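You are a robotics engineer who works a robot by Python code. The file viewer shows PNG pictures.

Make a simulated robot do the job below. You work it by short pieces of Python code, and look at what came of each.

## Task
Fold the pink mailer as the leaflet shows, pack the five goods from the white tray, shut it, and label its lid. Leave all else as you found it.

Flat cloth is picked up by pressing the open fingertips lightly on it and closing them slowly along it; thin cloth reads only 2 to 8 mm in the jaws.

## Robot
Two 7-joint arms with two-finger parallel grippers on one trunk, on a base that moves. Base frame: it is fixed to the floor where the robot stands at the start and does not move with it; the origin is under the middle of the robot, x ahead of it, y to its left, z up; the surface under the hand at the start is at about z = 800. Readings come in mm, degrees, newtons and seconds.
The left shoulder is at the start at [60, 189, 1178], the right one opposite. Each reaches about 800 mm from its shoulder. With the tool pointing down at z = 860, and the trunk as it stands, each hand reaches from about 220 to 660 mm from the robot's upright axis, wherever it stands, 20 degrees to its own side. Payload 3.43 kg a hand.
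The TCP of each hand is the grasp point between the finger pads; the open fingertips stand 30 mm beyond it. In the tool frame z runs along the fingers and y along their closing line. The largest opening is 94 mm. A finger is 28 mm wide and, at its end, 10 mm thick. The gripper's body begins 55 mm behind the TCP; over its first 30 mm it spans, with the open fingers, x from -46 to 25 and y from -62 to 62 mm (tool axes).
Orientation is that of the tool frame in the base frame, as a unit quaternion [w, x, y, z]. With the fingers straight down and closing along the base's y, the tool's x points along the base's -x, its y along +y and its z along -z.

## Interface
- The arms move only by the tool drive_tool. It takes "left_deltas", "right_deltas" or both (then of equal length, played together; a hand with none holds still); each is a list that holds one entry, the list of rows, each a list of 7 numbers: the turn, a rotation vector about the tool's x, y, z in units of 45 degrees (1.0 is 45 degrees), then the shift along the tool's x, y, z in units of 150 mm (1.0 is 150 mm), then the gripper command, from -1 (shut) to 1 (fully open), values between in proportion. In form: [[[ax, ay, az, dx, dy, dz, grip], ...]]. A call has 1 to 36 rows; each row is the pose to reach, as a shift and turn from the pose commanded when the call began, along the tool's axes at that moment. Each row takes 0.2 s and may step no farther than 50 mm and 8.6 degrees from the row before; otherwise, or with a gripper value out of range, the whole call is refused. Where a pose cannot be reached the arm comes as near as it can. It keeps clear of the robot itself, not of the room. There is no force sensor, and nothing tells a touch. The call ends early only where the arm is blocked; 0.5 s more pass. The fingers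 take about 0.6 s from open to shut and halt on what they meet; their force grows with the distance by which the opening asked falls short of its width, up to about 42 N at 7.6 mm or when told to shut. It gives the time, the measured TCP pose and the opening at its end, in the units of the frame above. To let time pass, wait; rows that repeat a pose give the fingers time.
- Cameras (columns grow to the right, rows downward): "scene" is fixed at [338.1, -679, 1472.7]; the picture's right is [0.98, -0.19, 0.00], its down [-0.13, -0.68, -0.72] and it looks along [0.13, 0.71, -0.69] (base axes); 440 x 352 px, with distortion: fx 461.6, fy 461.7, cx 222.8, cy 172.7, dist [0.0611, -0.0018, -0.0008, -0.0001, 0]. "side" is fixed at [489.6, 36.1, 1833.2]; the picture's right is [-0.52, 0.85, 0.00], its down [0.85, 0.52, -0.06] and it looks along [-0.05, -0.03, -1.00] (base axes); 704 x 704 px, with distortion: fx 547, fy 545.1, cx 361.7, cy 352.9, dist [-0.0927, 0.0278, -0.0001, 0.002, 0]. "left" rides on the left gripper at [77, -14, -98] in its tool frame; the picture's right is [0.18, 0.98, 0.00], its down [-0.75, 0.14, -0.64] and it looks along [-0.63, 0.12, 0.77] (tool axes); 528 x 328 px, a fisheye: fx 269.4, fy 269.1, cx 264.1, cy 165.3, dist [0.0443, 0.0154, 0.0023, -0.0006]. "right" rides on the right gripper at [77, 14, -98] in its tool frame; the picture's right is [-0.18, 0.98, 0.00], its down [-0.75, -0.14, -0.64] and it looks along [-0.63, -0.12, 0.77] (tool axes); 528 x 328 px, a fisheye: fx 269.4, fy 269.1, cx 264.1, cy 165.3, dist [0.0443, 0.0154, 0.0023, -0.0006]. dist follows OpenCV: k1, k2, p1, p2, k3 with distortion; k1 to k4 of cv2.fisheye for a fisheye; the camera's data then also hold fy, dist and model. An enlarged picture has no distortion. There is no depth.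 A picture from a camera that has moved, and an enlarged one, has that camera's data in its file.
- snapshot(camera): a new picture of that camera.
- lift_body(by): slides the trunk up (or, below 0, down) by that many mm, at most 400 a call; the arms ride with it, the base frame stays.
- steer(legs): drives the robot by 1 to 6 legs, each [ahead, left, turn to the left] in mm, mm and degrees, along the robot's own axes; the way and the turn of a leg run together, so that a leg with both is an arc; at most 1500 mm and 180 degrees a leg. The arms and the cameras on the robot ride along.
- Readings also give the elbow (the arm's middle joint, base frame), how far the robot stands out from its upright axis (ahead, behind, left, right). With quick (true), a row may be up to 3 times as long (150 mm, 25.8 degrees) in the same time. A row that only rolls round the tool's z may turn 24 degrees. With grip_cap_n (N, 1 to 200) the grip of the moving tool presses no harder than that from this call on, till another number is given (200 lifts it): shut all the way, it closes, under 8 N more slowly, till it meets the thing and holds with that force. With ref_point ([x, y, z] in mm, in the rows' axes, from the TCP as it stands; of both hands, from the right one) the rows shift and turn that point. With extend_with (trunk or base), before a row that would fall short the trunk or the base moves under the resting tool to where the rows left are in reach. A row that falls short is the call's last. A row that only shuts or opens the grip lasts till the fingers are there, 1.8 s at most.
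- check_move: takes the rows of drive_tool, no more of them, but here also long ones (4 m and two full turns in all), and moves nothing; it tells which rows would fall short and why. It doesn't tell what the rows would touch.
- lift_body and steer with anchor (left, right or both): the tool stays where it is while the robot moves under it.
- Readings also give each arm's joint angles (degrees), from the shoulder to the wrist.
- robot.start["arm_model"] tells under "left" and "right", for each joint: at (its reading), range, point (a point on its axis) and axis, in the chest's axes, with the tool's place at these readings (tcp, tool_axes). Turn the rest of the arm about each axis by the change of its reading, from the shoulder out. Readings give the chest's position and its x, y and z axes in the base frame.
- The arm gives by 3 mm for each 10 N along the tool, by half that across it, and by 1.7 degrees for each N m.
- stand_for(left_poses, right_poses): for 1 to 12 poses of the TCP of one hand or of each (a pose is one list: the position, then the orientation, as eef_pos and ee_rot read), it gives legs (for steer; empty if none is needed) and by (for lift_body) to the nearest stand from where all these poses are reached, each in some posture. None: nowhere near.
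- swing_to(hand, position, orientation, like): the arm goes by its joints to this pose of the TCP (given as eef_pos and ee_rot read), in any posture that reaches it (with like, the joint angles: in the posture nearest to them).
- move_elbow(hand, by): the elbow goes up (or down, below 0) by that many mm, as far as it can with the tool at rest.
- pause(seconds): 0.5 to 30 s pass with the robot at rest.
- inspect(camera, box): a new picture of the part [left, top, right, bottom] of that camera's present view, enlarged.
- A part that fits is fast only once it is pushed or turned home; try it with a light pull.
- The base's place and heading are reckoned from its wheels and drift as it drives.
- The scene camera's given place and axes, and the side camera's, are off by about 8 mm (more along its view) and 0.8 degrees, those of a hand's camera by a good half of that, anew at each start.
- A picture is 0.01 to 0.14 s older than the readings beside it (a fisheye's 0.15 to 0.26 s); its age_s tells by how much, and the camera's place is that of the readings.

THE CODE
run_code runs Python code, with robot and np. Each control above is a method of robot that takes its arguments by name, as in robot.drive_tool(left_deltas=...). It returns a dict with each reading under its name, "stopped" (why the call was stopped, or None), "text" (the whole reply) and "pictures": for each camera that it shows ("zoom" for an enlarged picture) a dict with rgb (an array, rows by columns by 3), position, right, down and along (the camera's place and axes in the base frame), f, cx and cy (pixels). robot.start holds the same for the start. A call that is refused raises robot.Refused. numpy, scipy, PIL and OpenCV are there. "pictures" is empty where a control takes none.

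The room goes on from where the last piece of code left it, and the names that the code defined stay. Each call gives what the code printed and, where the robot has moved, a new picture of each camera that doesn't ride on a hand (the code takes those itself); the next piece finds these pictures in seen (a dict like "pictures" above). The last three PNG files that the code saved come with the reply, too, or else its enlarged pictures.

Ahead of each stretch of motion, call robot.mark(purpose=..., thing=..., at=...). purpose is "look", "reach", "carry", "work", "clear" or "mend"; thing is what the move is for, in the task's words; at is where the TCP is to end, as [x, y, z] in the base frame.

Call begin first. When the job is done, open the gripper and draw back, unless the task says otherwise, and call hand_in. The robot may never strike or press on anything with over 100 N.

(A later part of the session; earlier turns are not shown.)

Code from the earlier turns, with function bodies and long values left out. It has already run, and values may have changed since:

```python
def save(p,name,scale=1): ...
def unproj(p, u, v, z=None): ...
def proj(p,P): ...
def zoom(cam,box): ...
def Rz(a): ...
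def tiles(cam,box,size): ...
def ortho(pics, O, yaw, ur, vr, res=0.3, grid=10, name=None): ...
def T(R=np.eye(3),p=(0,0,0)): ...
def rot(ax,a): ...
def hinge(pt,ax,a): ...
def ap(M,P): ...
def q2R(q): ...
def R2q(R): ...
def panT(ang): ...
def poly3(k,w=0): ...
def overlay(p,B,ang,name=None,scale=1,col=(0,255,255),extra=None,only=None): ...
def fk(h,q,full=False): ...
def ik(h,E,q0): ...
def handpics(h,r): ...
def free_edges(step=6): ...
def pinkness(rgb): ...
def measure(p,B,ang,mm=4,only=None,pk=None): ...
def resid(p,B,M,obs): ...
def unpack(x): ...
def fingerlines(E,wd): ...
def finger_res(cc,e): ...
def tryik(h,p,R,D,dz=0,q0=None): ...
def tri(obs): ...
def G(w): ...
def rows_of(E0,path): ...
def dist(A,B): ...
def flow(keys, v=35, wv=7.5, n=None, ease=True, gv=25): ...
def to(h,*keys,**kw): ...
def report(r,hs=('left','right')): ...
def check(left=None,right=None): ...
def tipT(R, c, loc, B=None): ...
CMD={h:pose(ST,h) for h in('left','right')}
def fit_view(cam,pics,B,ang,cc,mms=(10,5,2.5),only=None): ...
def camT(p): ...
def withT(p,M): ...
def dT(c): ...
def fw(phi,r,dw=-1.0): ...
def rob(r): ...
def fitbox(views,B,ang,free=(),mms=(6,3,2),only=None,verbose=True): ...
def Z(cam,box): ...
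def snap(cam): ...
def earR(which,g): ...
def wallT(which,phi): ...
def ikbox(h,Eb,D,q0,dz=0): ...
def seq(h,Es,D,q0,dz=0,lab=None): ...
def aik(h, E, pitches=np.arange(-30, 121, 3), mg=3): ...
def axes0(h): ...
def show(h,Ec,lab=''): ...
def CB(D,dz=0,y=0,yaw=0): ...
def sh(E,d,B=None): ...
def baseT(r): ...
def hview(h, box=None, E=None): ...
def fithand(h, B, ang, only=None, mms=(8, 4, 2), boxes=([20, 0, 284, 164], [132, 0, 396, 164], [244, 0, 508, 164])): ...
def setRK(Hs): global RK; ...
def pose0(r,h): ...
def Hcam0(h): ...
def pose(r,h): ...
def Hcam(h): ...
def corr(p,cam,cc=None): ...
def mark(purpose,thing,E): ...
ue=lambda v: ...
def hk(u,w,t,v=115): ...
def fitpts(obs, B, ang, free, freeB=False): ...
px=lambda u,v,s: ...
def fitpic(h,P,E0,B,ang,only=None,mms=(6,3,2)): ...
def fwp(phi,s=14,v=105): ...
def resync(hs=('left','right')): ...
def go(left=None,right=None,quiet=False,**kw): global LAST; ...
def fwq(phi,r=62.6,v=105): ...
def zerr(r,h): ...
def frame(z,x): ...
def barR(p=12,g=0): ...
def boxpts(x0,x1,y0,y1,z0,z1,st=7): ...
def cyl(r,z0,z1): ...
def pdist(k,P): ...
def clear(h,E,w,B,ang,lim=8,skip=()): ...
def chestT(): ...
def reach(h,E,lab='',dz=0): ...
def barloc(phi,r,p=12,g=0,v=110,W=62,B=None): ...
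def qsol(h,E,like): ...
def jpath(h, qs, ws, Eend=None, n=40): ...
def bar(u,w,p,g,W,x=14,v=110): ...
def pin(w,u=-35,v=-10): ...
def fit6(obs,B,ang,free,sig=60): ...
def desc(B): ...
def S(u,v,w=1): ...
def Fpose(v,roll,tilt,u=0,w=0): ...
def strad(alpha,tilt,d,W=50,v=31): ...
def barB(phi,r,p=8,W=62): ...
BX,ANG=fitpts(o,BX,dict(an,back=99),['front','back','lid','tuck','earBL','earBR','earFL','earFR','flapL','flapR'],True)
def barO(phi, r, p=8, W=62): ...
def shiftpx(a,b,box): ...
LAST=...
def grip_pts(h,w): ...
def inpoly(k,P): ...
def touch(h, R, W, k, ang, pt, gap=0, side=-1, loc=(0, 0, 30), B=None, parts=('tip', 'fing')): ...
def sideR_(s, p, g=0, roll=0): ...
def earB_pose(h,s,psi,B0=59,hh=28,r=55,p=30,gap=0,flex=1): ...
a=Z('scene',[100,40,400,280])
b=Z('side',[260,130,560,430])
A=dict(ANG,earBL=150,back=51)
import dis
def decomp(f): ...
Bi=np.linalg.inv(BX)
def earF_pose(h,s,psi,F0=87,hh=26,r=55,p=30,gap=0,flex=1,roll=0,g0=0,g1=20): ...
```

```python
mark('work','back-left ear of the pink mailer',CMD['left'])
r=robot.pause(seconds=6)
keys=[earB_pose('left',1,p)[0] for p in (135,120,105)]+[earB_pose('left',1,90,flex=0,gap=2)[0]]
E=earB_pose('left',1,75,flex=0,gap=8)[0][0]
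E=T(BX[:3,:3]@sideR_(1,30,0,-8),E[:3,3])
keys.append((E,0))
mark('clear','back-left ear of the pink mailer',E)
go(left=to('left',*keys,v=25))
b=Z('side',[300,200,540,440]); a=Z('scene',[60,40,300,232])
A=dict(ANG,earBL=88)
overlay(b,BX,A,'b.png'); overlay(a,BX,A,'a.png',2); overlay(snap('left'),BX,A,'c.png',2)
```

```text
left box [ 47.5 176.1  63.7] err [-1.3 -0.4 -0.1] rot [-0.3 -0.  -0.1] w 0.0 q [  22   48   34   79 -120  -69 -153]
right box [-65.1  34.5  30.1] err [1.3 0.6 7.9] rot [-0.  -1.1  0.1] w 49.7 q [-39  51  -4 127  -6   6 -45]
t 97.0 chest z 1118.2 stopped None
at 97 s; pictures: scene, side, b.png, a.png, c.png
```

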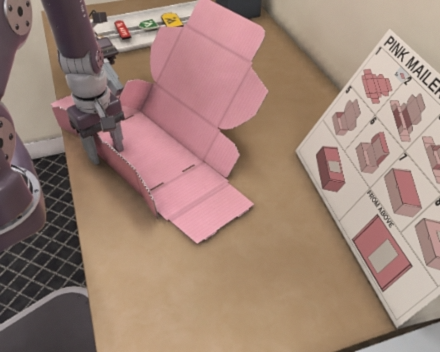

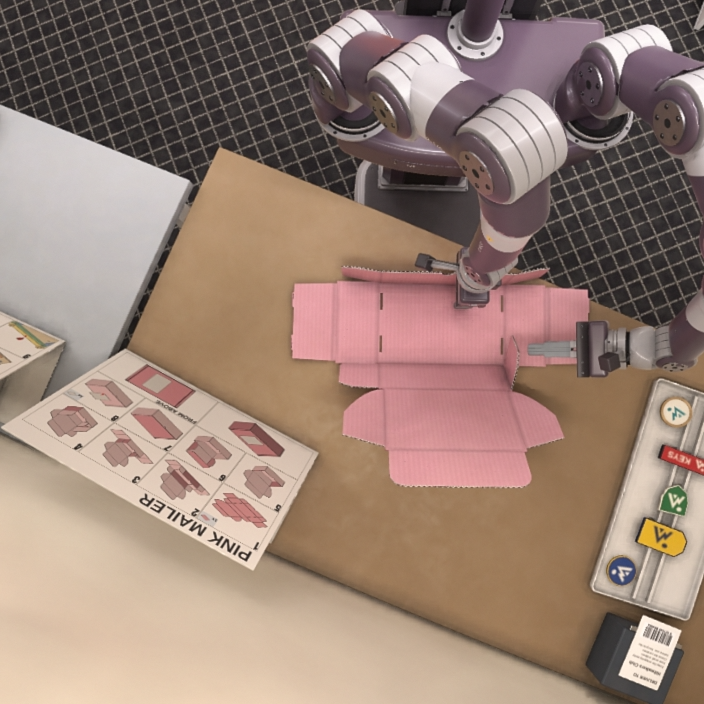

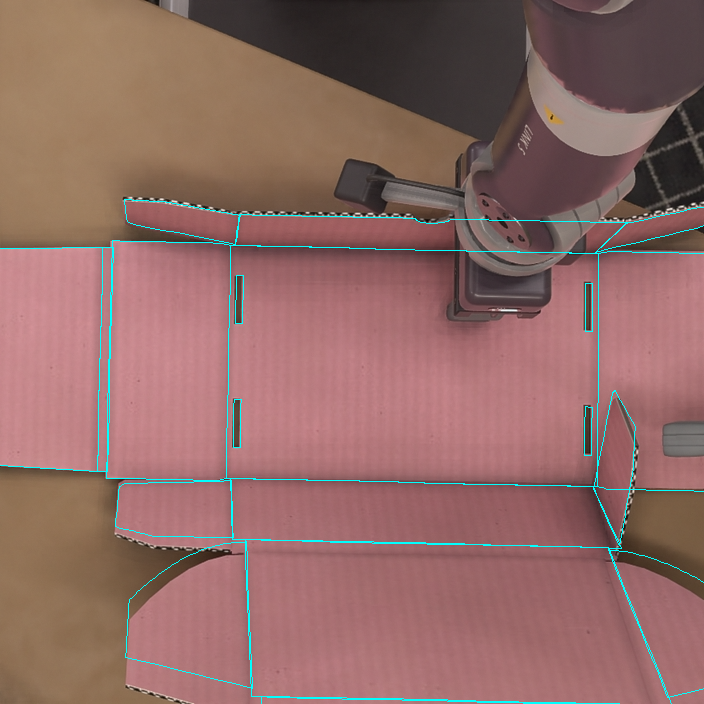

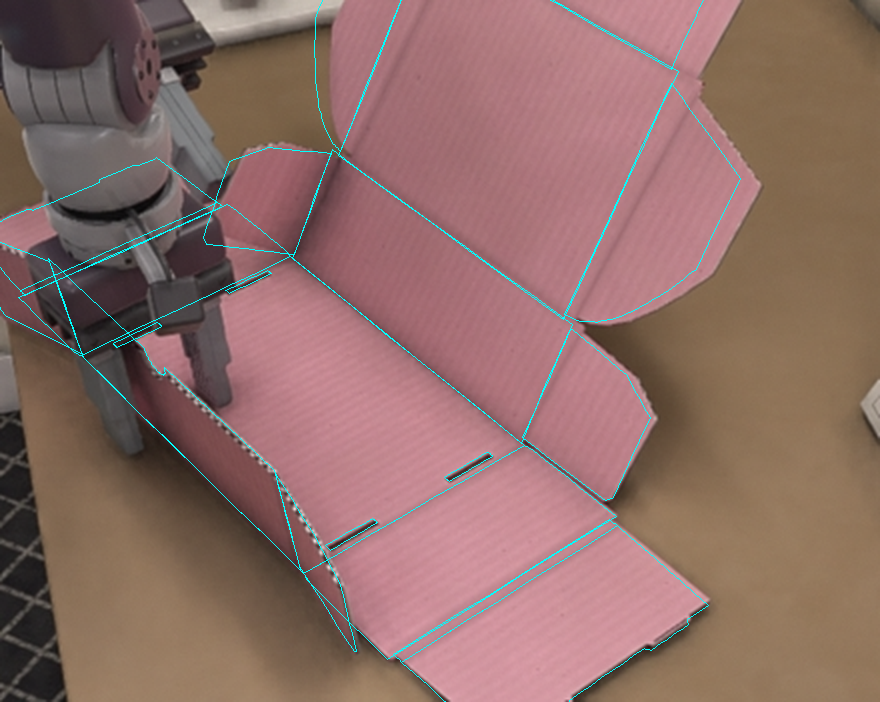

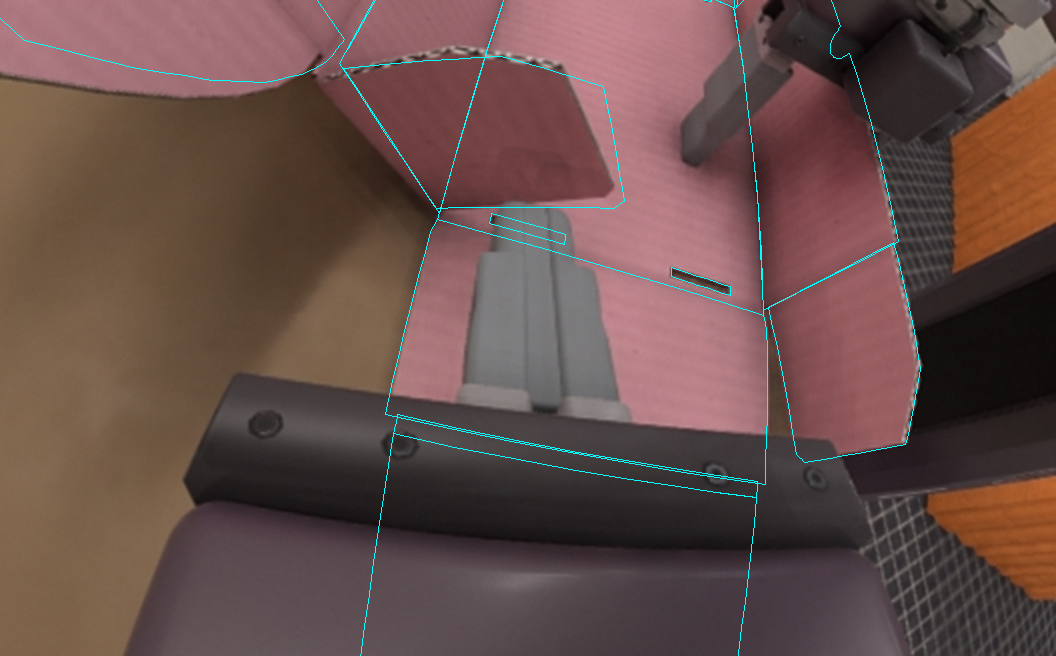

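```python
views=[Z('side',[320,230,460,370]),Z('side',[440,230,580,370]),Z('side',[320,350,460,490]),Z('side',[440,350,580,490]),Z('scene',[120,10,290,146]),Z('scene',[100,110,270,246])]
A=dict(ANG,earBL=88,back=55)
B2,A2=fitbox(views,BX,A,free=('back','lid','earBL','front','earFL','earFR','earBR'))
print((np.linalg.inv(BX)@B2).round(3)[:3]); print(A2)
```

```text
fit [310.41 103.99  30.01  51.7   -0.78  88.05  86.42 -14.29 -10.19  -1.26] n 448 med 0.3
[[ 1.   -0.    0.   -0.71]
 [ 0.    1.    0.   -1.1 ]
 [ 0.    0.    1.    0.  ]]
{'front': np.float64(86.41751598109207), 'earFR': np.float64(-10.188491674492507), 'earFL': np.float64(-14.288977768218265), 'earBL': np.float64(88.05128328778308), 'back': np.float64(51.69675639836739), 'lid': np.float64(-0.7750208472052199), 'tuck': np.float64(-0.3522075930313755), 'earBR': np.float64(-1.2628565100760607), 'flapL': np.float64(0.046324038467618574), 'flapR': np.float64(0.25143303254836674)}
at 97 s; pictures: 277_zoom.png, 278_zoom.png, 279_zoom.png
```

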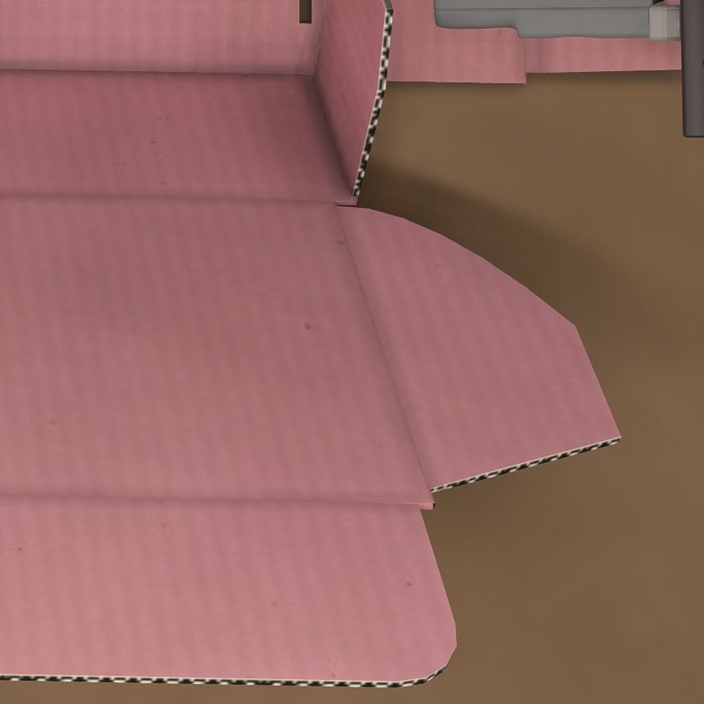

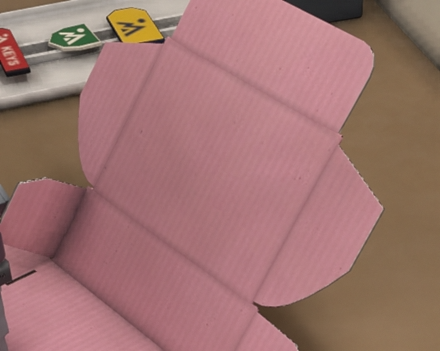

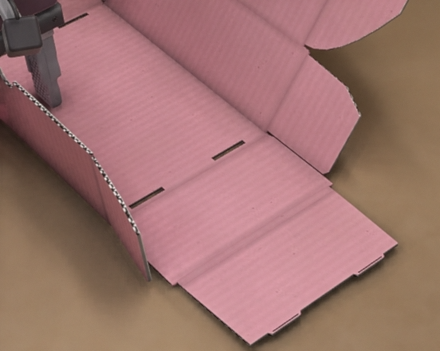

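```python
ANG.update(A2); 
RL=-20
def bxE(R,p): return BX@T(R,p)
k_pre=earF_pose('left',1,-15,roll=RL,gap=10,flex=0)[0]
keys=[(bxE(sideR_(1,30,0,-14),(-20,222,60)),0),(bxE(sideR_(1,30,0,RL),(-95,236,46)),0),(bxE(sideR_(1,30,0,RL),(-125,212,41)),0),k_pre]
p1=to('left',*keys,v=35)
for E,w in p1: print((Bi@E)[:3,3].round(),clear('left',E,w,BX,ANG,lim=10))
arc=[]
for psi in (-15,0,15,30,50,70,90,110,130,150):
    (E,w),an=earF_pose('left',1,psi,roll=RL); arc.append((E,w))
    print(psi,(Bi@E)[:3,3].round(),clear('left',E,w,BX,an,lim=10))
# hand-hand distance
from scipy.spatial import cKDTree
def hh_dist(El,wl,Er,wr):
    Pl=grip_pts('left',wl); Pr=grip_pts('right',wr); best=(1e9,)
    for a_,A_ in Pl.items():
        t=cKDTree(ap(El,A_))
        for b_,B_ in Pr.items():
            d=t.query(ap(Er,B_))[0].min()
            if d<best[0]: best=(round(d,1),a_,b_)
    return best
print(hh_dist(arc[-1][0],0,pose(LAST,'right'),50))
print(clear('right',pose(LAST,'right'),50,BX,dict(ANG,earFL=150,front=80),lim=15))
check(left=p1+flow([p1[-1]]+arc,v=20))
```

```text
[ 33. 189.  63.] 
[  6. 207.  62.] 
[-21. 222.  60.] 
[-53. 234.  55.] 
[-85. 238.  48.] 
[-111.  227.   43.] tip-/earFL 8
[-128.  201.   40.] 
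[-127.  187.   38.] fing-/earFL 10
-15 [-117.  189.   39.] tip-/earFL 5, fing-/earFL 0
0 [-94. 198.  40.] tip+/earFL 9, fing+/earFL 8, tip-/earFL 0, fing-/earFL 3
15 [-79. 200.  41.] tip+/earFL 9, tip-/earFL 0, fing-/earFL 8
30 [-63. 199.  41.] tip+/earFL 7, tip-/earFL 0
50 [-43. 189.  41.] tip+/earFL 5, tip-/earFL 0
70 [-29. 172.  42.] tip+/earFL 2, tip-/earFL 0
90 [-20. 152.  44.] tip+/earFL 0, tip-/earFL 1
110 [-19. 133.  46.] tip+/earFL 0, tip-/earFL 3
130 [-24. 114.  47.] tip+/earFL 0, tip-/earFL 5
150 [-38.  98.  47.] tip+/earFL 0, tip-/earFL 7
(np.float64(15.1), 'tip-', 'fing-')
tip+/table 0, tip+/floor 12, tip+/front 8, fing+/front -1, carr+/front 3, tip-/table 2, tip-/floor -0, tip-/earFL 5, fing-/earFL 5, rail/front 9
19 rows: every row is in reach
at 97 s; pictures: scene, side
```

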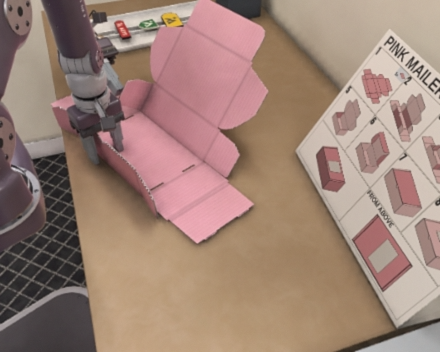

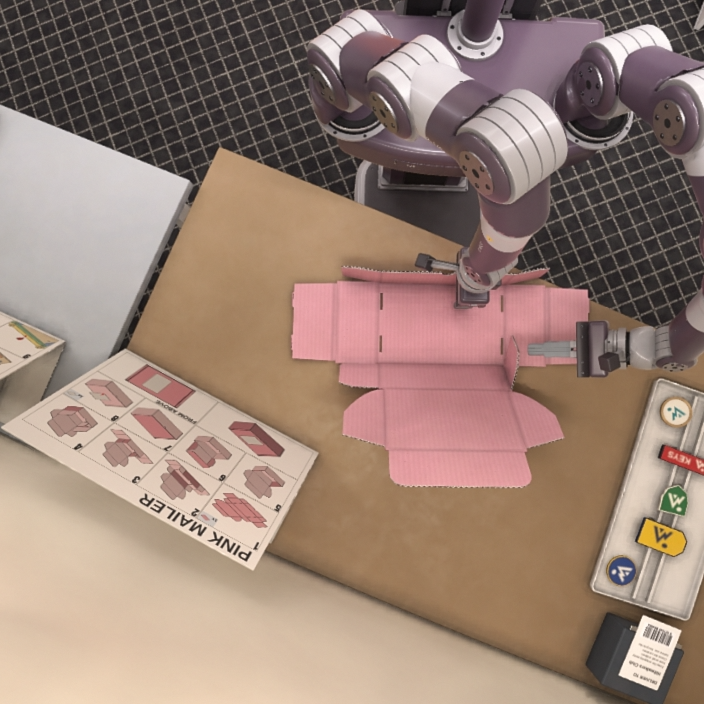

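```python
mark('reach','front-left ear of the pink mailer',k_pre[0])
go(left=p1,quiet=True)
mark('work','front-left ear of the pink mailer',arc[-1][0])
go(left=to('left',*arc,v=16))
b=Z('side',[400,220,560,380]); c=snap('left')
A=dict(ANG,earFL=150,front=80)
overlay(b,BX,A,'b.png'); overlay(c,BX,A,'c.png',2); overlay(snap('right'),BX,A,'a.png',2)
```

```text
left box [-37.9  96.6  46.1] err [-0.2 -1.2 -0.6] rot [ 0.  -0.3 -0.1] w 0.0 q [  10   44   40   86 -124  -65 -151]
right box [-65.   34.5  30.1] err [1.5 0.6 7.9] rot [ 0.  -0.9 -0.1] w 49.8 q [-39  51  -5 127  -6   6 -45]
t 102.1 chest z 1119.7 stopped None
at 102 s; pictures: scene, side, b.png, c.png, a.png
```

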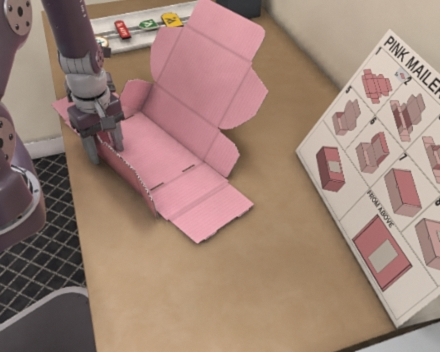

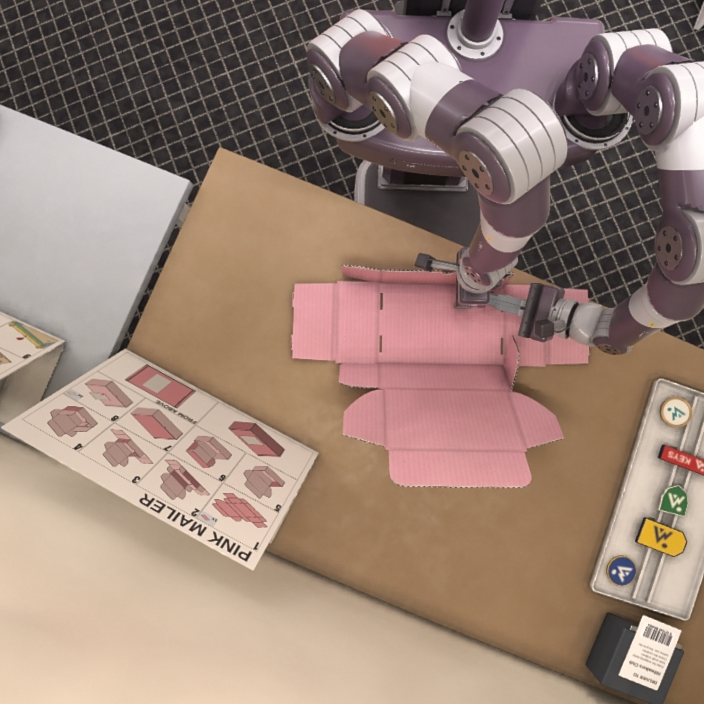

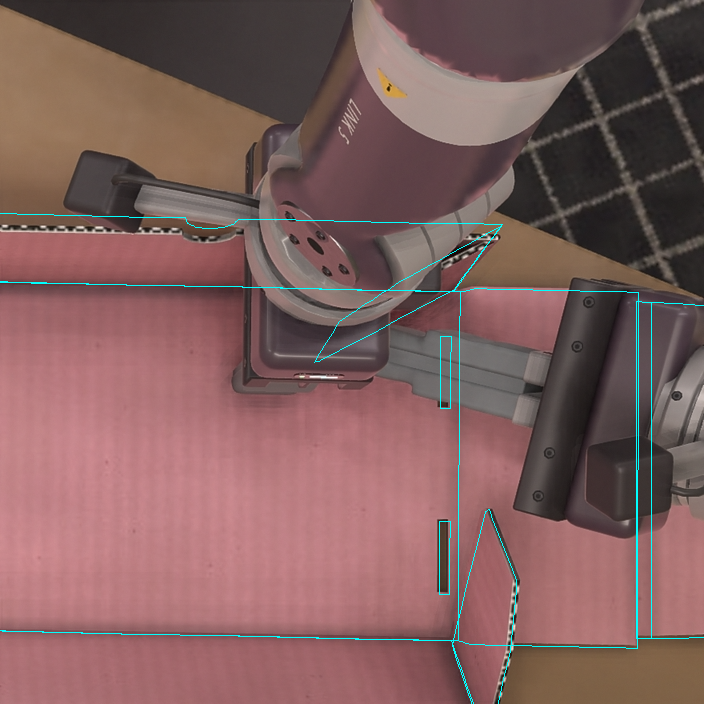

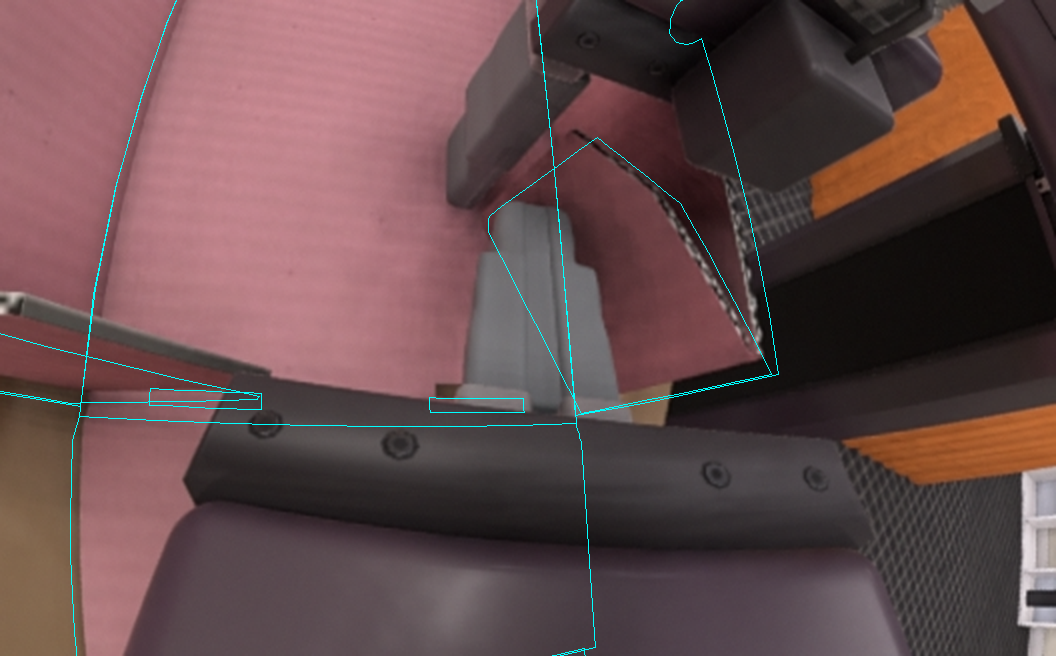

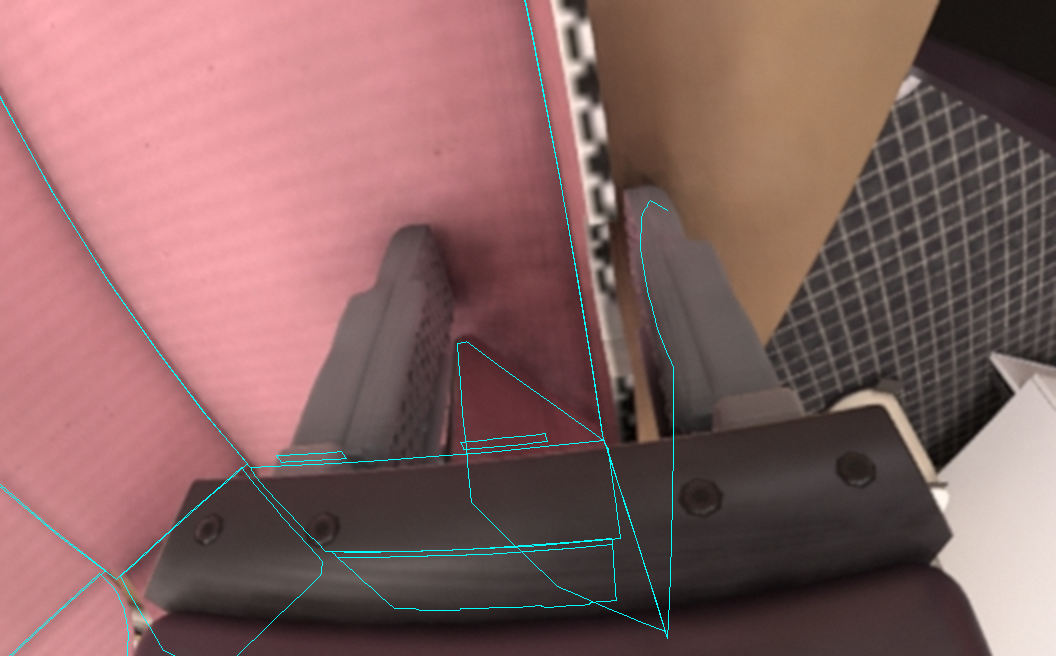

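```python
for n,P in grip_pts('left',7).items(): print(n,P.min(0).round(),P.max(0).round())
def lidgrip(s,beta,p,hh,vt,lid=0,flip=False):
    # tip centre at lid-local (hh, s*vt); fingers in the lid's plane, pitched p toward the hinge
    an=dict(ANG,back=beta,lid=lid)
    M=BX@panT(an)['lid']
    pr=np.radians(p)
    z=np.array([-np.sin(pr),-s*np.cos(pr),0]); x=np.array([1,0,0.])*(-1 if flip else 1)
    R=frame(z,x)
    return M@T(R,np.array([152.84+hh,s*vt,0])-30*z),an
for p,hh,vt in [(0,22,84),(10,20,92),(20,20,104),(45,95,75),(35,105,82),(25,115,80),(15,125,70),(0,146,40),(10,135,50)]:
    print('p',p,hh,vt)
    for beta in (52,70,90):
        E,an=lidgrip(1,beta,p,hh,vt); an['earFL']=88
        reach('left',E,'%d %s %s'%(beta,(Bi@E)[:3,3].round(),clear('left',E,24,BX,an,lim=7)))
```

```text
tip+ [-14.   4.   0.] [14. 14. 30.]
fing+ [-14.   2. -46.] [14. 18.  0.]
carr+ [-16.   6. -62.] [ 16.  20. -46.]
tip- [-14. -14.   0.] [14. -4. 30.]
fing- [-14. -18. -46.] [14. -2.  0.]
carr- [-16. -20. -62.] [ 16.  -6. -46.]
rail [-25. -47. -80.] [ 25.  47. -55.]
body [ -25.  -49. -111.] [ 25.  49. -80.]
hous [ -46.  -20. -105.] [-25.  20. -62.]
wrist [ -52.  -52. -235.] [  52.   52. -111.]
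cam [  35.  -30. -128.] [ 98.   8. -88.]
p 0 22 84
   52 [137. 114.  78.] rail/flapL 1  | neg7- p36..54 [-102  -97 -114]>[-100 -100  -96]
   70 [110. 114.  93.] rail/flapL 1  | neg7- p30..51 [-104  -96 -138]>[-101 -100 -117]
   90 [ 76. 114.  99.] rail/flapL 1  | neg7- p24..48 [-105  -95 -164]>[-102 -100 -140]
p 10 20 92
   52 [139. 122.  80.] rail/flapL -1  | neg7- p42..57 [-111  -95 -109]>[-109 -100  -95]
   70 [111. 122.  96.] rail/flapL -1  | neg7- p33..54 [-111  -89 -135]>[-110  -97 -116]
   90 [ 76. 122. 102.] rail/flapL -1  | neg7- p24..51 [-109  -85 -164]>[-109  -94 -138]
p 20 20 104
   52 [142. 132.  84.] rail/flapL -1  | neg7- p51..63 [-120  -96 -102]>[-118 -101  -91]
   70 [113. 132. 100.] rail/flapL -1  | neg7- p39..60 [-118  -85 -129]>[-118  -95 -111]
   90 [ 76. 132. 107.] rail/flapL -1  | neg7- p27..54 [-112  -77 -161]>[-116  -88 -136]
p 45 95 75
   52 [195.  96. 152.] hous/flapL 6 NONE
   70 [142.  96. 181.] hous/flapL 6  | neg7- p60..78 [-136  -80 -105]>[-136  -93  -92]
   90 [ 76.  96. 193.] hous/flapL 6  | neg7- p42..66 [-123  -57 -137]>[-132  -72 -116]
p 35 105 82
   52 [199. 107. 157.] hous/flapL 6 NONE
   70 [144. 107. 187.] hous/flapL 6  | neg7- p57..75 [-128  -83 -110]>[-128  -95  -96]
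   90 [ 76. 107. 199.] hous/flapL 6  | neg7- p39..63 [-118  -66 -145]>[-124  -78 -124]
p 25 115 80
   52 [202. 107. 161.] rail/flapL 5, hous/flapL 2 NONE
   70 [146. 107. 192.] rail/flapL 5, hous/flapL 2  | neg7- p54..72 [-120  -87 -115]>[-119  -96  -99]
   90 [ 76. 107. 204.] rail/flapL 5, hous/flapL 2  | neg7- p36..60 [-113  -74 -151]>[-117  -84 -129]
p 15 125 70
   52 [205.  99. 165.] rail/flapL -1, hous/flapL -1  | neg7- p69..78 [-110 -100  -83]>[-108 -103  -74]
   70 [148.  99. 197.] rail/flapL -1, hous/flapL -1  | neg7- p48..69 [-111  -89 -121]>[-110  -97 -101]
   90 [ 76.  99. 209.] rail/flapL -1, hous/flapL -1  | neg7- p33..57 [-108  -82 -155]>[-110  -90 -132]
p 0 146 40
   52 [213.  70. 175.] rail/flapL -1, body/flapL 2, hous/flapL -1, wrist/flapL 5  | neg7- p57..69 [-95 -96 -93]>[-94 -97 -80]
   70 [152.  70. 209.] rail/flapL -1, body/flapL 2, hous/flapL -1, wrist/flapL 5  | neg7- p42..63 [ -97  -95 -126]>[ -95  -97 -105]
   90 [ 76.  70. 223.] rail/flapL -1, body/flapL 2, hous/flapL -1, wrist/flapL 5  | neg7- p27..54 [ -99  -93 -161]>[ -97  -97 -134]
p 10 135 50
   52 [210.  80. 171.] rail/flapL -1, body/flapL 5, hous/flapL -1  | neg7- p63..75 [-105  -97  -88]>[-103 -100  -76]
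   70 [150.  80. 204.] rail/flapL -1, body/flapL 5, hous/flapL -1  | neg7- p45..66 [-106  -90 -123]>[-105  -96 -103]
   90 [ 76.  80. 217.] rail/flapL -1, body/flapL 5, hous/flapL -1  | neg7- p30..57 [-104  -85 -158]>[-105  -92 -131]
at 102 s; pictures: none, as the robot has not moved
```

```python
keys=[earF_pose('left',1,p,roll=RL,flex=0.5)[0] for p in (135,120,105)]+[earF_pose('left',1,90,roll=RL,flex=0,gap=2)[0],earF_pose('left',1,75,roll=RL,flex=0,gap=10)[0]]
rel=to('left',*keys,v=25)
Epre,_=lidgrip(1,52,14,20,172)
print((Bi@Epre).round(2))
keys2=[(bxE(sideR_(1,25,0,-25),(20,215,62)),10),(bxE(sideR_(1,18,-4,-34),(95,225,80)),30),(Epre,32)]
p2=flow([rel[-1]]+keys2,v=35)
A=dict(ANG,earFL=88)
for E,w in p2: 
    print((Bi@E)[:3,3].round(),round(w),clear('left',E,w,BX,A,lim=12))
full=to('left',*(keys+keys2),v=30)
check(left=full)
```

```text
[[  0.6   -0.79  -0.15 140.16]
 [ -0.24  -0.    -0.97 201.11]
 [  0.76   0.62  -0.19  81.89]
 [  0.     0.     0.     1.  ]]
[-14. 192.  50.] 3 
[ 13. 211.  60.] 9 
[ 44. 224.  69.] 17 
[ 81. 228.  78.] 26 
[107. 219.  81.] 31 
[131. 206.  82.] 32 
[140. 201.  82.] 32 
11 rows: every row is in reach
at 102 s; pictures: scene, side
```

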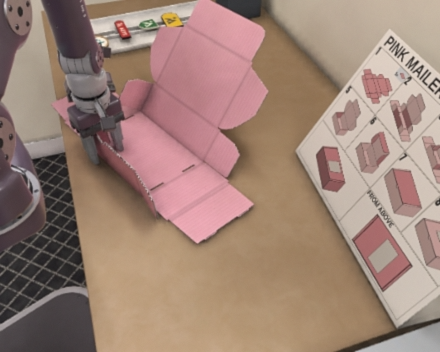

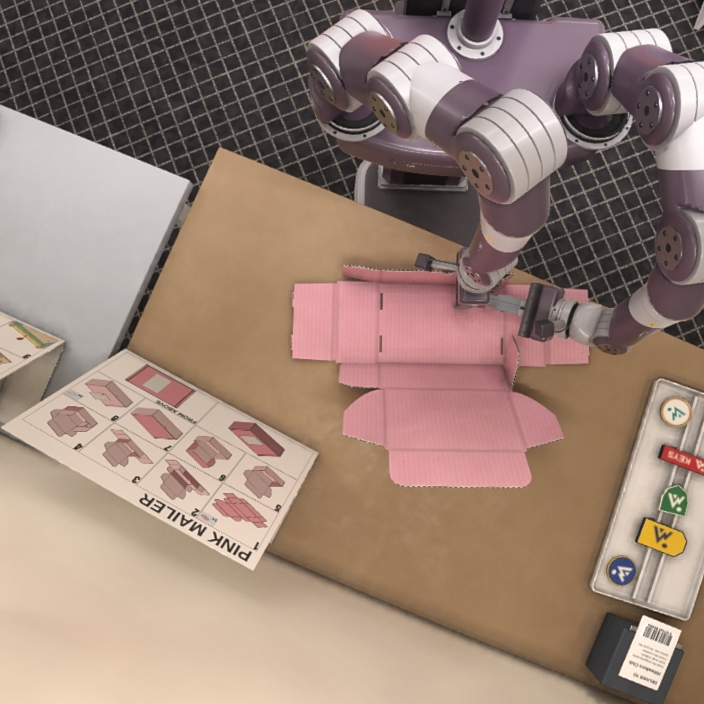

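```python
mark('work','front-left ear of the pink mailer',CMD['left'])
r=robot.pause(seconds=6)
mark('reach','lid edge of the pink mailer',Epre)
go(left=full)
views=[Z('side',[320,230,460,370]),Z('side',[440,230,580,370]),Z('side',[320,350,460,490]),Z('side',[440,350,580,490]),Z('scene',[120,10,290,146]),Z('scene',[100,110,270,246])]
A=dict(ANG,earFL=88)
B2,A2=fitbox(views,BX,A,free=('back','lid','earBL','front','earFL','earFR','earBR'))
print((np.linalg.inv(BX)@B2).round(3)[:3])
overlay(Z('side',[420,240,620,440]),B2,A2,'b.png'); overlay(snap('left'),BX,A2,'c.png',2)
```

```text
left box [140.3 199.5  83.1] err [ 0.1 -1.6  1.2] rot [-0.   0.1 -0.4] w 31.6 q [  21   85    9   41 -120 -103 -102]
right box [-64.8  34.6  30.1] err [1.6 0.7 7.9] rot [ 0.  -0.9 -0.1] w 49.8 q [-39  51  -4 127  -6   5 -45]
t 110.9 chest z 1119.8 stopped None
fit [310.56 104.09  29.99  51.73  -0.82  88.03  83.91  89.34 -10.23  -1.29] n 435 med 0.31
[[ 1.   -0.    0.   -0.52]
 [ 0.    1.    0.   -1.09]
 [ 0.    0.    1.    0.  ]]
at 111 s; pictures: scene, side, b.png, c.png
```

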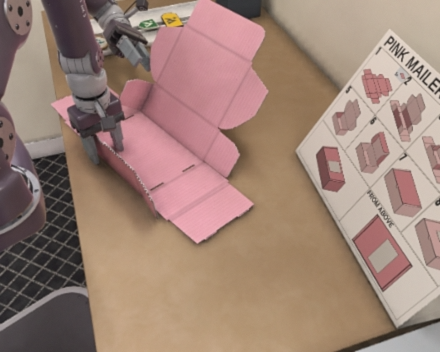

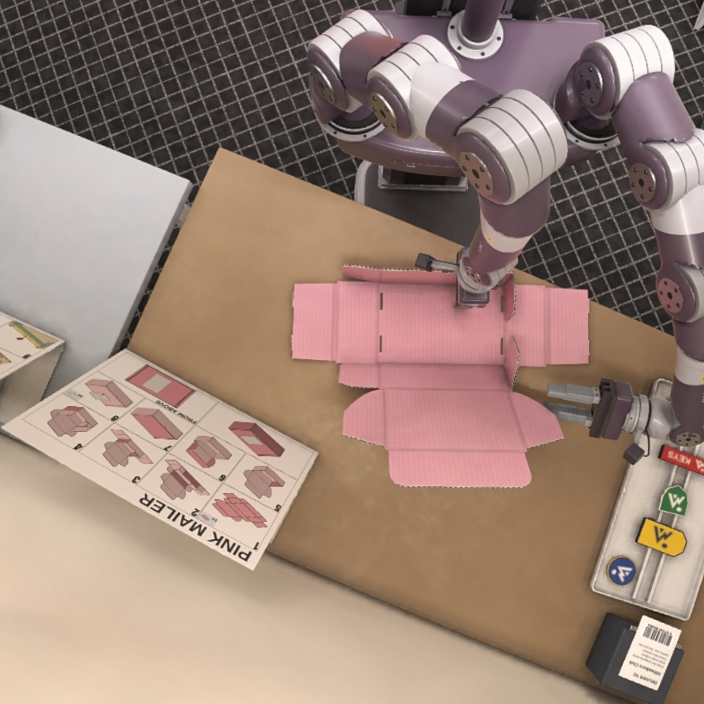

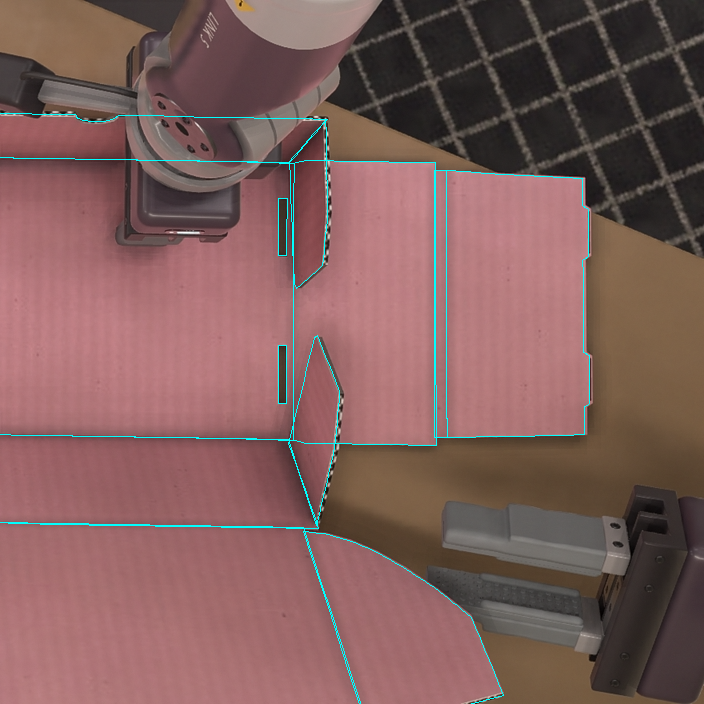

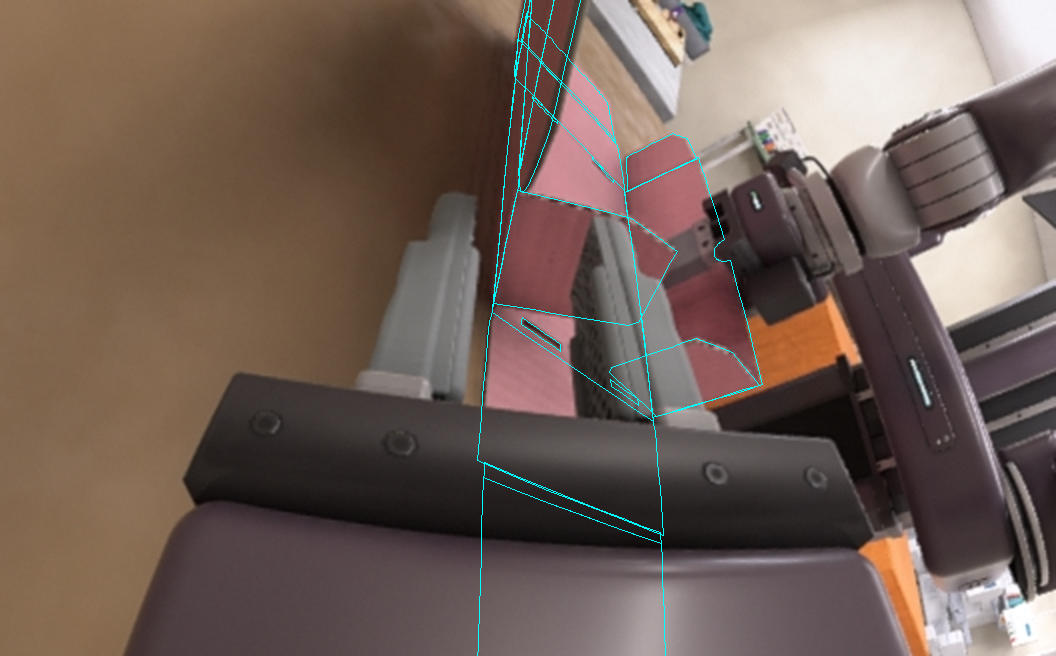

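```python
ANG.update(A2)
E1,_=lidgrip(1,51.7,7,21,130,lid=-0.8); E2,_=lidgrip(1,51.7,0,22,88,lid=-0.8)
pin=to('left',(E1,30),(E2,18),v=25)
arc=[(lidgrip(1,b_,0,22,88,lid=np.interp(b_,[51.7,90],[-0.8,0]))[0],0) for b_ in (58,66,74,82,90.5)]
check(left=pin+flow([(E2,0)]+arc,v=12,wv=4))
mark('reach','lid edge of the pink mailer',E2)
go(left=pin+[(E2,0)])
overlay(snap('left'),BX,ANG,'c.png',2)
```

```text
16 rows: every row is in reach
left box [135.6 117.2  78.3] err [-2.  -0.8  1. ] rot [-0.2 -0.4 -0.2] w 6.2 q [  14   78   19   52 -102  -97 -112]
right box [-64.8  34.6  30.1] err [1.6 0.7 7.9] rot [ 0.  -0.9 -0.1] w 49.8 q [-39  51  -5 127  -6   6 -45]
t 112.8 chest z 1119.7 stopped None
at 113 s; pictures: scene, side, c.png
```

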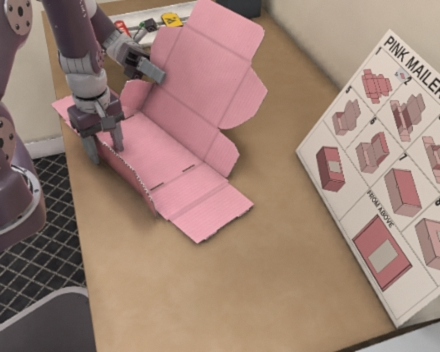

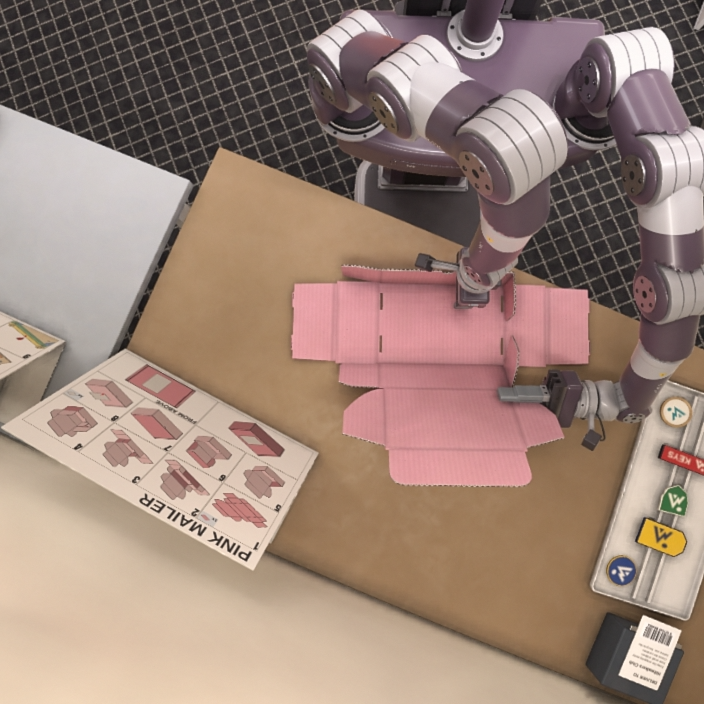

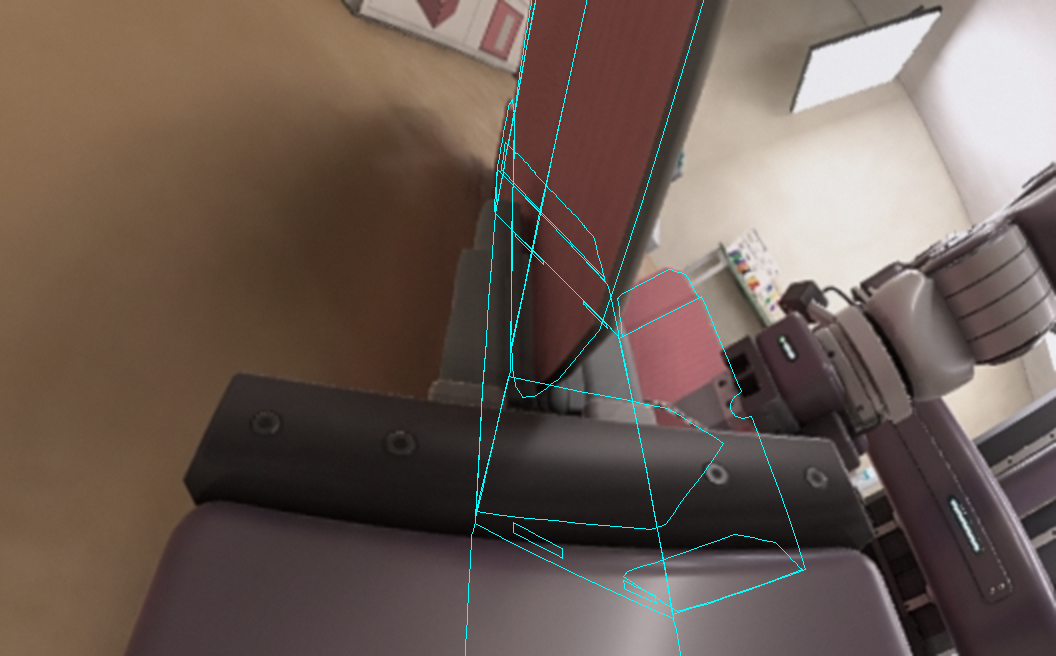

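```python
mark('work','back wall of the pink mailer',arc[-1][0])
go(left=to('left',*arc,v=12,wv=4.5))
views=[Z('side',[320,230,460,370]),Z('side',[440,230,580,370]),Z('side',[320,310,460,450]),Z('side',[440,310,580,450]),Z('scene',[100,0,270,136]),Z('scene',[100,110,270,246])]
A=dict(ANG,back=90,lid=0)
B2,A2=fitbox(views,BX,A,free=('back','lid','earBL','front','earFL','earFR','earBR'))
print((np.linalg.inv(BX)@B2).round(3)[:3])
overlay(Z('side',[280,190,620,530]),B2,A2,'b.png'); overlay(Z('scene',[30,0,340,248]),B2,A2,'a.png',2)
```

```text
left box [ 74.9 115.   99. ] err [-0.4 -3.   0.3] rot [ 0.3 -0.4 -0.2] w 6.2 q [  16   62   32   67 -106  -95 -163]
right box [-64.8  34.6  30.1] err [1.6 0.7 7.9] rot [ 0.  -0.9 -0.1] w 49.8 q [-39  51  -4 127  -6   6 -45]
t 115.1 chest z 1119.8 stopped None
fit [310.74 104.44  29.95  90.47  -0.41  88.15  83.69  89.52 -10.03  -1.1 ] n 425 med 0.33
[[ 1.   -0.    0.   -0.2 ]
 [ 0.    1.    0.   -0.88]
 [ 0.    0.    1.    0.  ]]
at 115 s; pictures: scene, side, b.png, a.png
```

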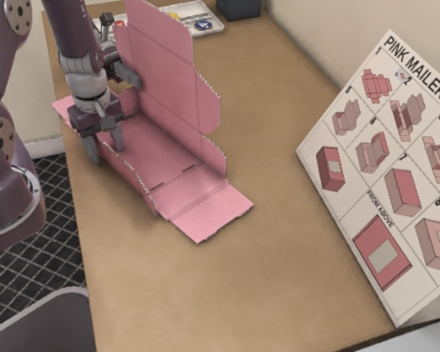

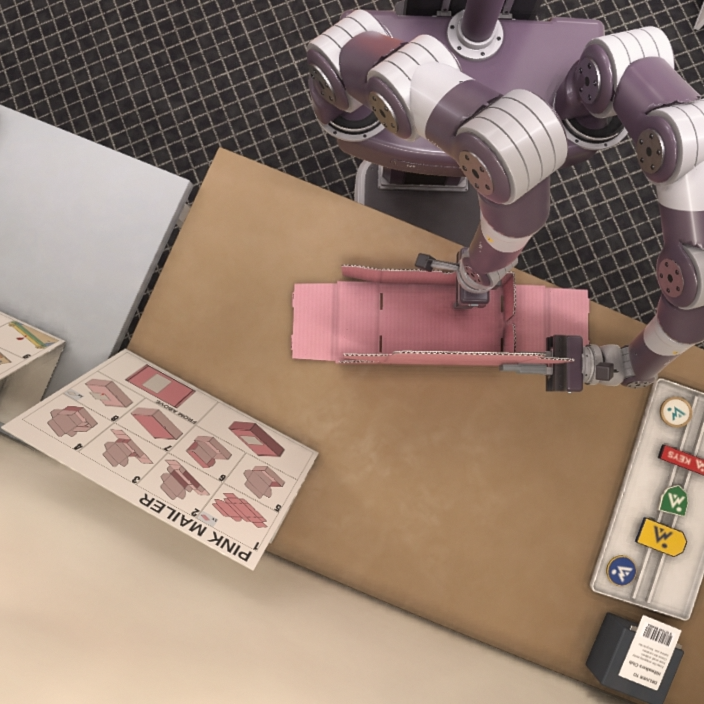

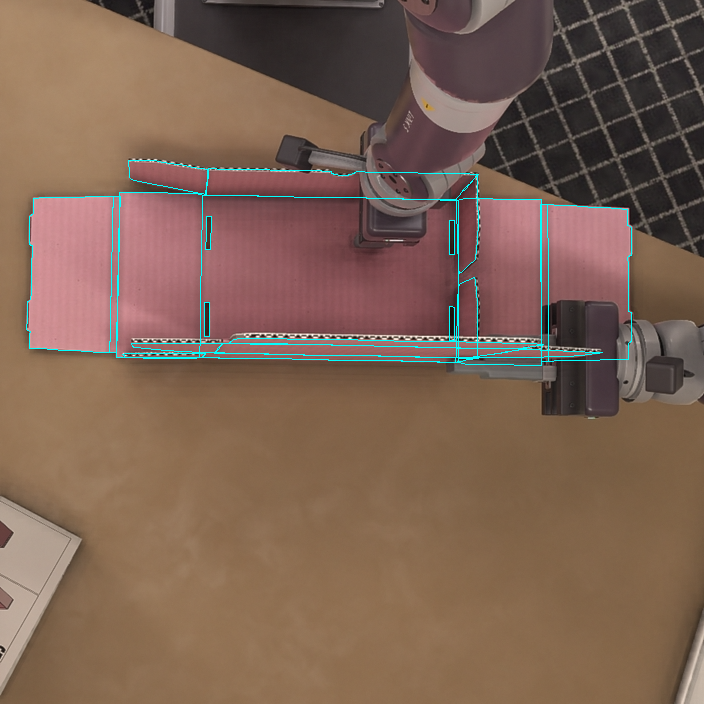

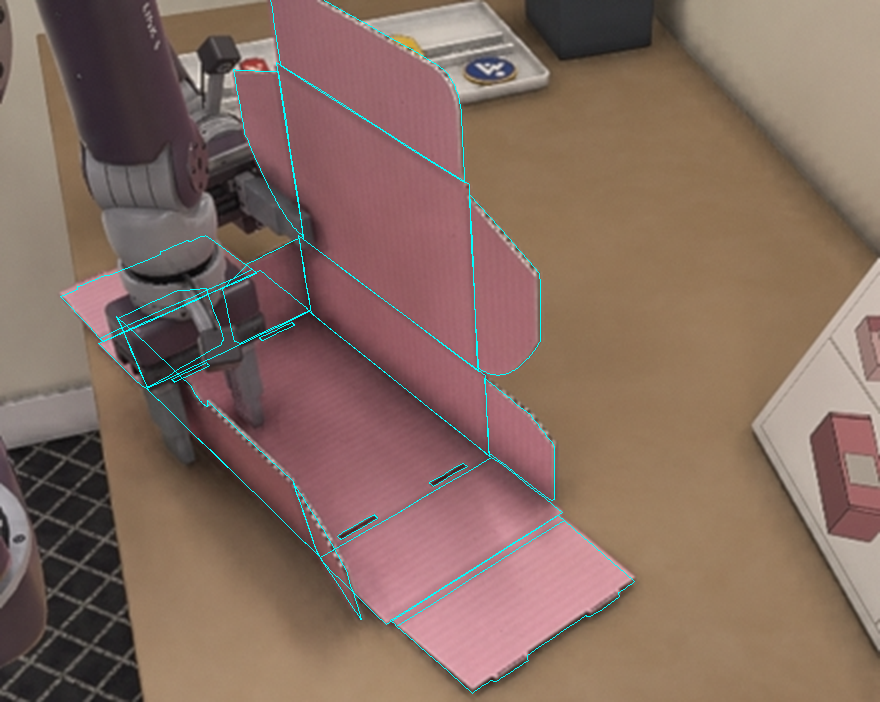

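```python
ANG.update(A2); BX0=BX.copy()
def earR_pose(h,s,which,psi,W0,hh=16,r=55,p=50,gap=0,g=None,roll=None,B=None):
    k='ear'+which+('L' if s>0 else 'R'); sg=1 if which=='B' else -1
    an=dict(ANG); an['back' if which=='B' else 'front']=W0; an[k]=psi
    if g is None: g=-sg*np.interp(psi,[60,140],[0,25])
    if roll is None: roll=90*s
    return touch(h,sideR_(s,p,g,roll),0,k,an,(sg*(76.2+hh),s*(117+r)),gap,B=B),an
for p in (45,55,65):
  print('p',p)
  for wh,W0 in (('F',86),('B',90)):
    for psi in (-10,60,150):
        (E,w),an=earR_pose('right',-1,wh,psi,W0,p=p)
        reach('right',E,'%s %d %s %s'%(wh,psi,(Bi@E)[:3,3].round(),clear('right',E,w,BX,an,lim=7,skip=('earFR','earBR'))))
  for v_,w_ in ((-275,40),(-200,100),(-125,140)):
    reach('right',bxE(sideR_(-1,p,0,-90),(0,v_,w_)),'side %d'%v_)
reach('right',bxE(sideR_(-1,89.9,0,-90),(0,-117,60)),'vert')
reach('right',CMD['right'],'now')
```

```text
p 45
   F -10 [-108. -189.   35.]   | pos p-3..18 [  63   40 -103]>[ 46  52 -79] | neg7+ p-3..21 [-117  -40   77]>[-135  -54  104]
   F 60 [ -37. -178.   40.]   | pos p9..18 [ 61  46 -88]>[ 54  51 -78] | neg7+ p9..33 [-119  -46   92]>[-134  -60  116]
   F 150 [-28. -96.  40.]   | pos p15..18 [ 51  50 -82]>[ 49  51 -79] | neg7+ p15..39 [-129  -50   98]>[-140  -67  119]
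   B -10 [ 104. -189.   37.]   | neg7+ p36..57 [-130  -60  121]>[-137  -74  138]
   B 60 [  36. -178.   37.]   | pos p21..21 [ 57  51 -74]>[ 57  51 -74] | neg7+ p21..45 [-123  -51  106]>[-135  -67  128]
   B 150 [ 27. -96.  37.]   | pos p3..27 [109  46 -96]>[ 84  43 -62] | neg7+ p3..27 [-71 -46  84]>[-96 -43 118]
   side -275  | neg7+ p24..51 [-137  -56  106]>[-145  -77  124]
   side -200  | neg7+ p24..48 [-130  -54  108]>[-139  -71  128]
   side -125  | pos p24..24 [ 60  52 -69]>[ 60  52 -69] | neg7+ p24..48 [-120  -52  111]>[-132  -66  133]
p 55
   F -10 [-108. -185.   38.]   | pos p-3..21 [  74   31 -107]>[ 46  43 -73] | neg7+ p-3..21 [-106  -31   73]>[-134  -43  107]
   F 60 [ -37. -175.   43.]   | pos p9..33 [ 65  36 -87]>[ 44  50 -58] | neg7+ p9..33 [-115  -36   93]>[-136  -50  122]
   F 150 [-29. -93.  43.]   | pos p15..33 [ 52  39 -79]>[ 39  52 -61] | neg7+ p15..39 [-128  -39  101]>[-143  -57  123]
   B -10 [ 104. -185.   41.]   | pos p36..36 [ 46  50 -53]>[ 46  50 -53] | neg7+ p36..60 [-134  -50  127]>[-144  -69  145]
   B 60 [  36. -175.   41.]   | pos p21..36 [ 56  41 -70]>[ 45  51 -54] | neg7+ p21..45 [-124  -41  110]>[-140  -57  134]
   B 150 [ 28. -93.  41.]   | pos p6..30 [112  35 -92]>[ 76  34 -49] | neg7+ p6..30 [-68 -35  88]>[-104  -34  131]
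   side -275  | pos p24..30 [ 41  46 -71]>[ 38  51 -66] | neg7+ p24..48 [-139  -46  109]>[-149  -66  126]
   side -200  | pos p24..33 [ 49  44 -68]>[ 43  50 -59] | neg7+ p24..48 [-131  -44  112]>[-144  -62  133]
   side -125  | pos p27..39 [ 55  43 -61]>[ 47  51 -48] | neg7+ p27..48 [-125  -43  119]>[-138  -57  140]
p 65
   F -10 [-108. -180.   41.]   | pos p-6..24 [  97   23 -123]>[ 43  35 -62] | neg7+ p-6..24 [-83 -23  57]>[-137  -35  118]
   F 60 [ -38. -171.   46.]   | pos p9..33 [ 70  25 -86]>[ 39  40 -50] | neg7+ p9..33 [-110  -25   94]>[-141  -40  130]
   F 150 [-30. -89.  46.]   | pos p15..39 [ 53  29 -75]>[ 32  47 -49] | neg7+ p15..39 [-127  -29  105]>[-148  -47  131]
   B -10 [ 104. -181.   43.] rail/flapR 2, body/flapR 2  | pos p36..48 [ 39  41 -45]>[ 32  51 -35] | neg7+ p36..63 [-141  -41  135]>[-153  -64  154]
   B 60 [  37. -171.   43.]   | pos p21..45 [ 53  31 -63]>[ 33  49 -38] | neg7+ p21..45 [-127  -31  117]>[-147  -49  142]
   B 150 [ 29. -89.  43.]   | pos p12..36 [106  23 -79]>[ 54  28 -23] | neg7+ p12..36 [-74 -23 101]>[-126  -28  157]
   side -275  | pos p24..42 [ 38  36 -65]>[ 28  51 -51] | neg7+ p24..45 [-142  -36  115]>[-153  -54  131]
   side -200  | pos p24..45 [ 45  34 -61]>[ 31  51 -42] | neg7+ p24..48 [-135  -34  119]>[-150  -53  140]
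   side -125  | pos p30..48 [ 47  35 -48]>[ 34  49 -31] | neg7+ p30..48 [-133  -35  132]>[-146  -49  149]
   vert  | pos p18..42 [ 1 11  9]>[ 0 35 10]
   now  | pos p15..39 [  0   8 -51]>[  0  32 -51]
at 115 s; pictures: none, as the robot has not moved
```

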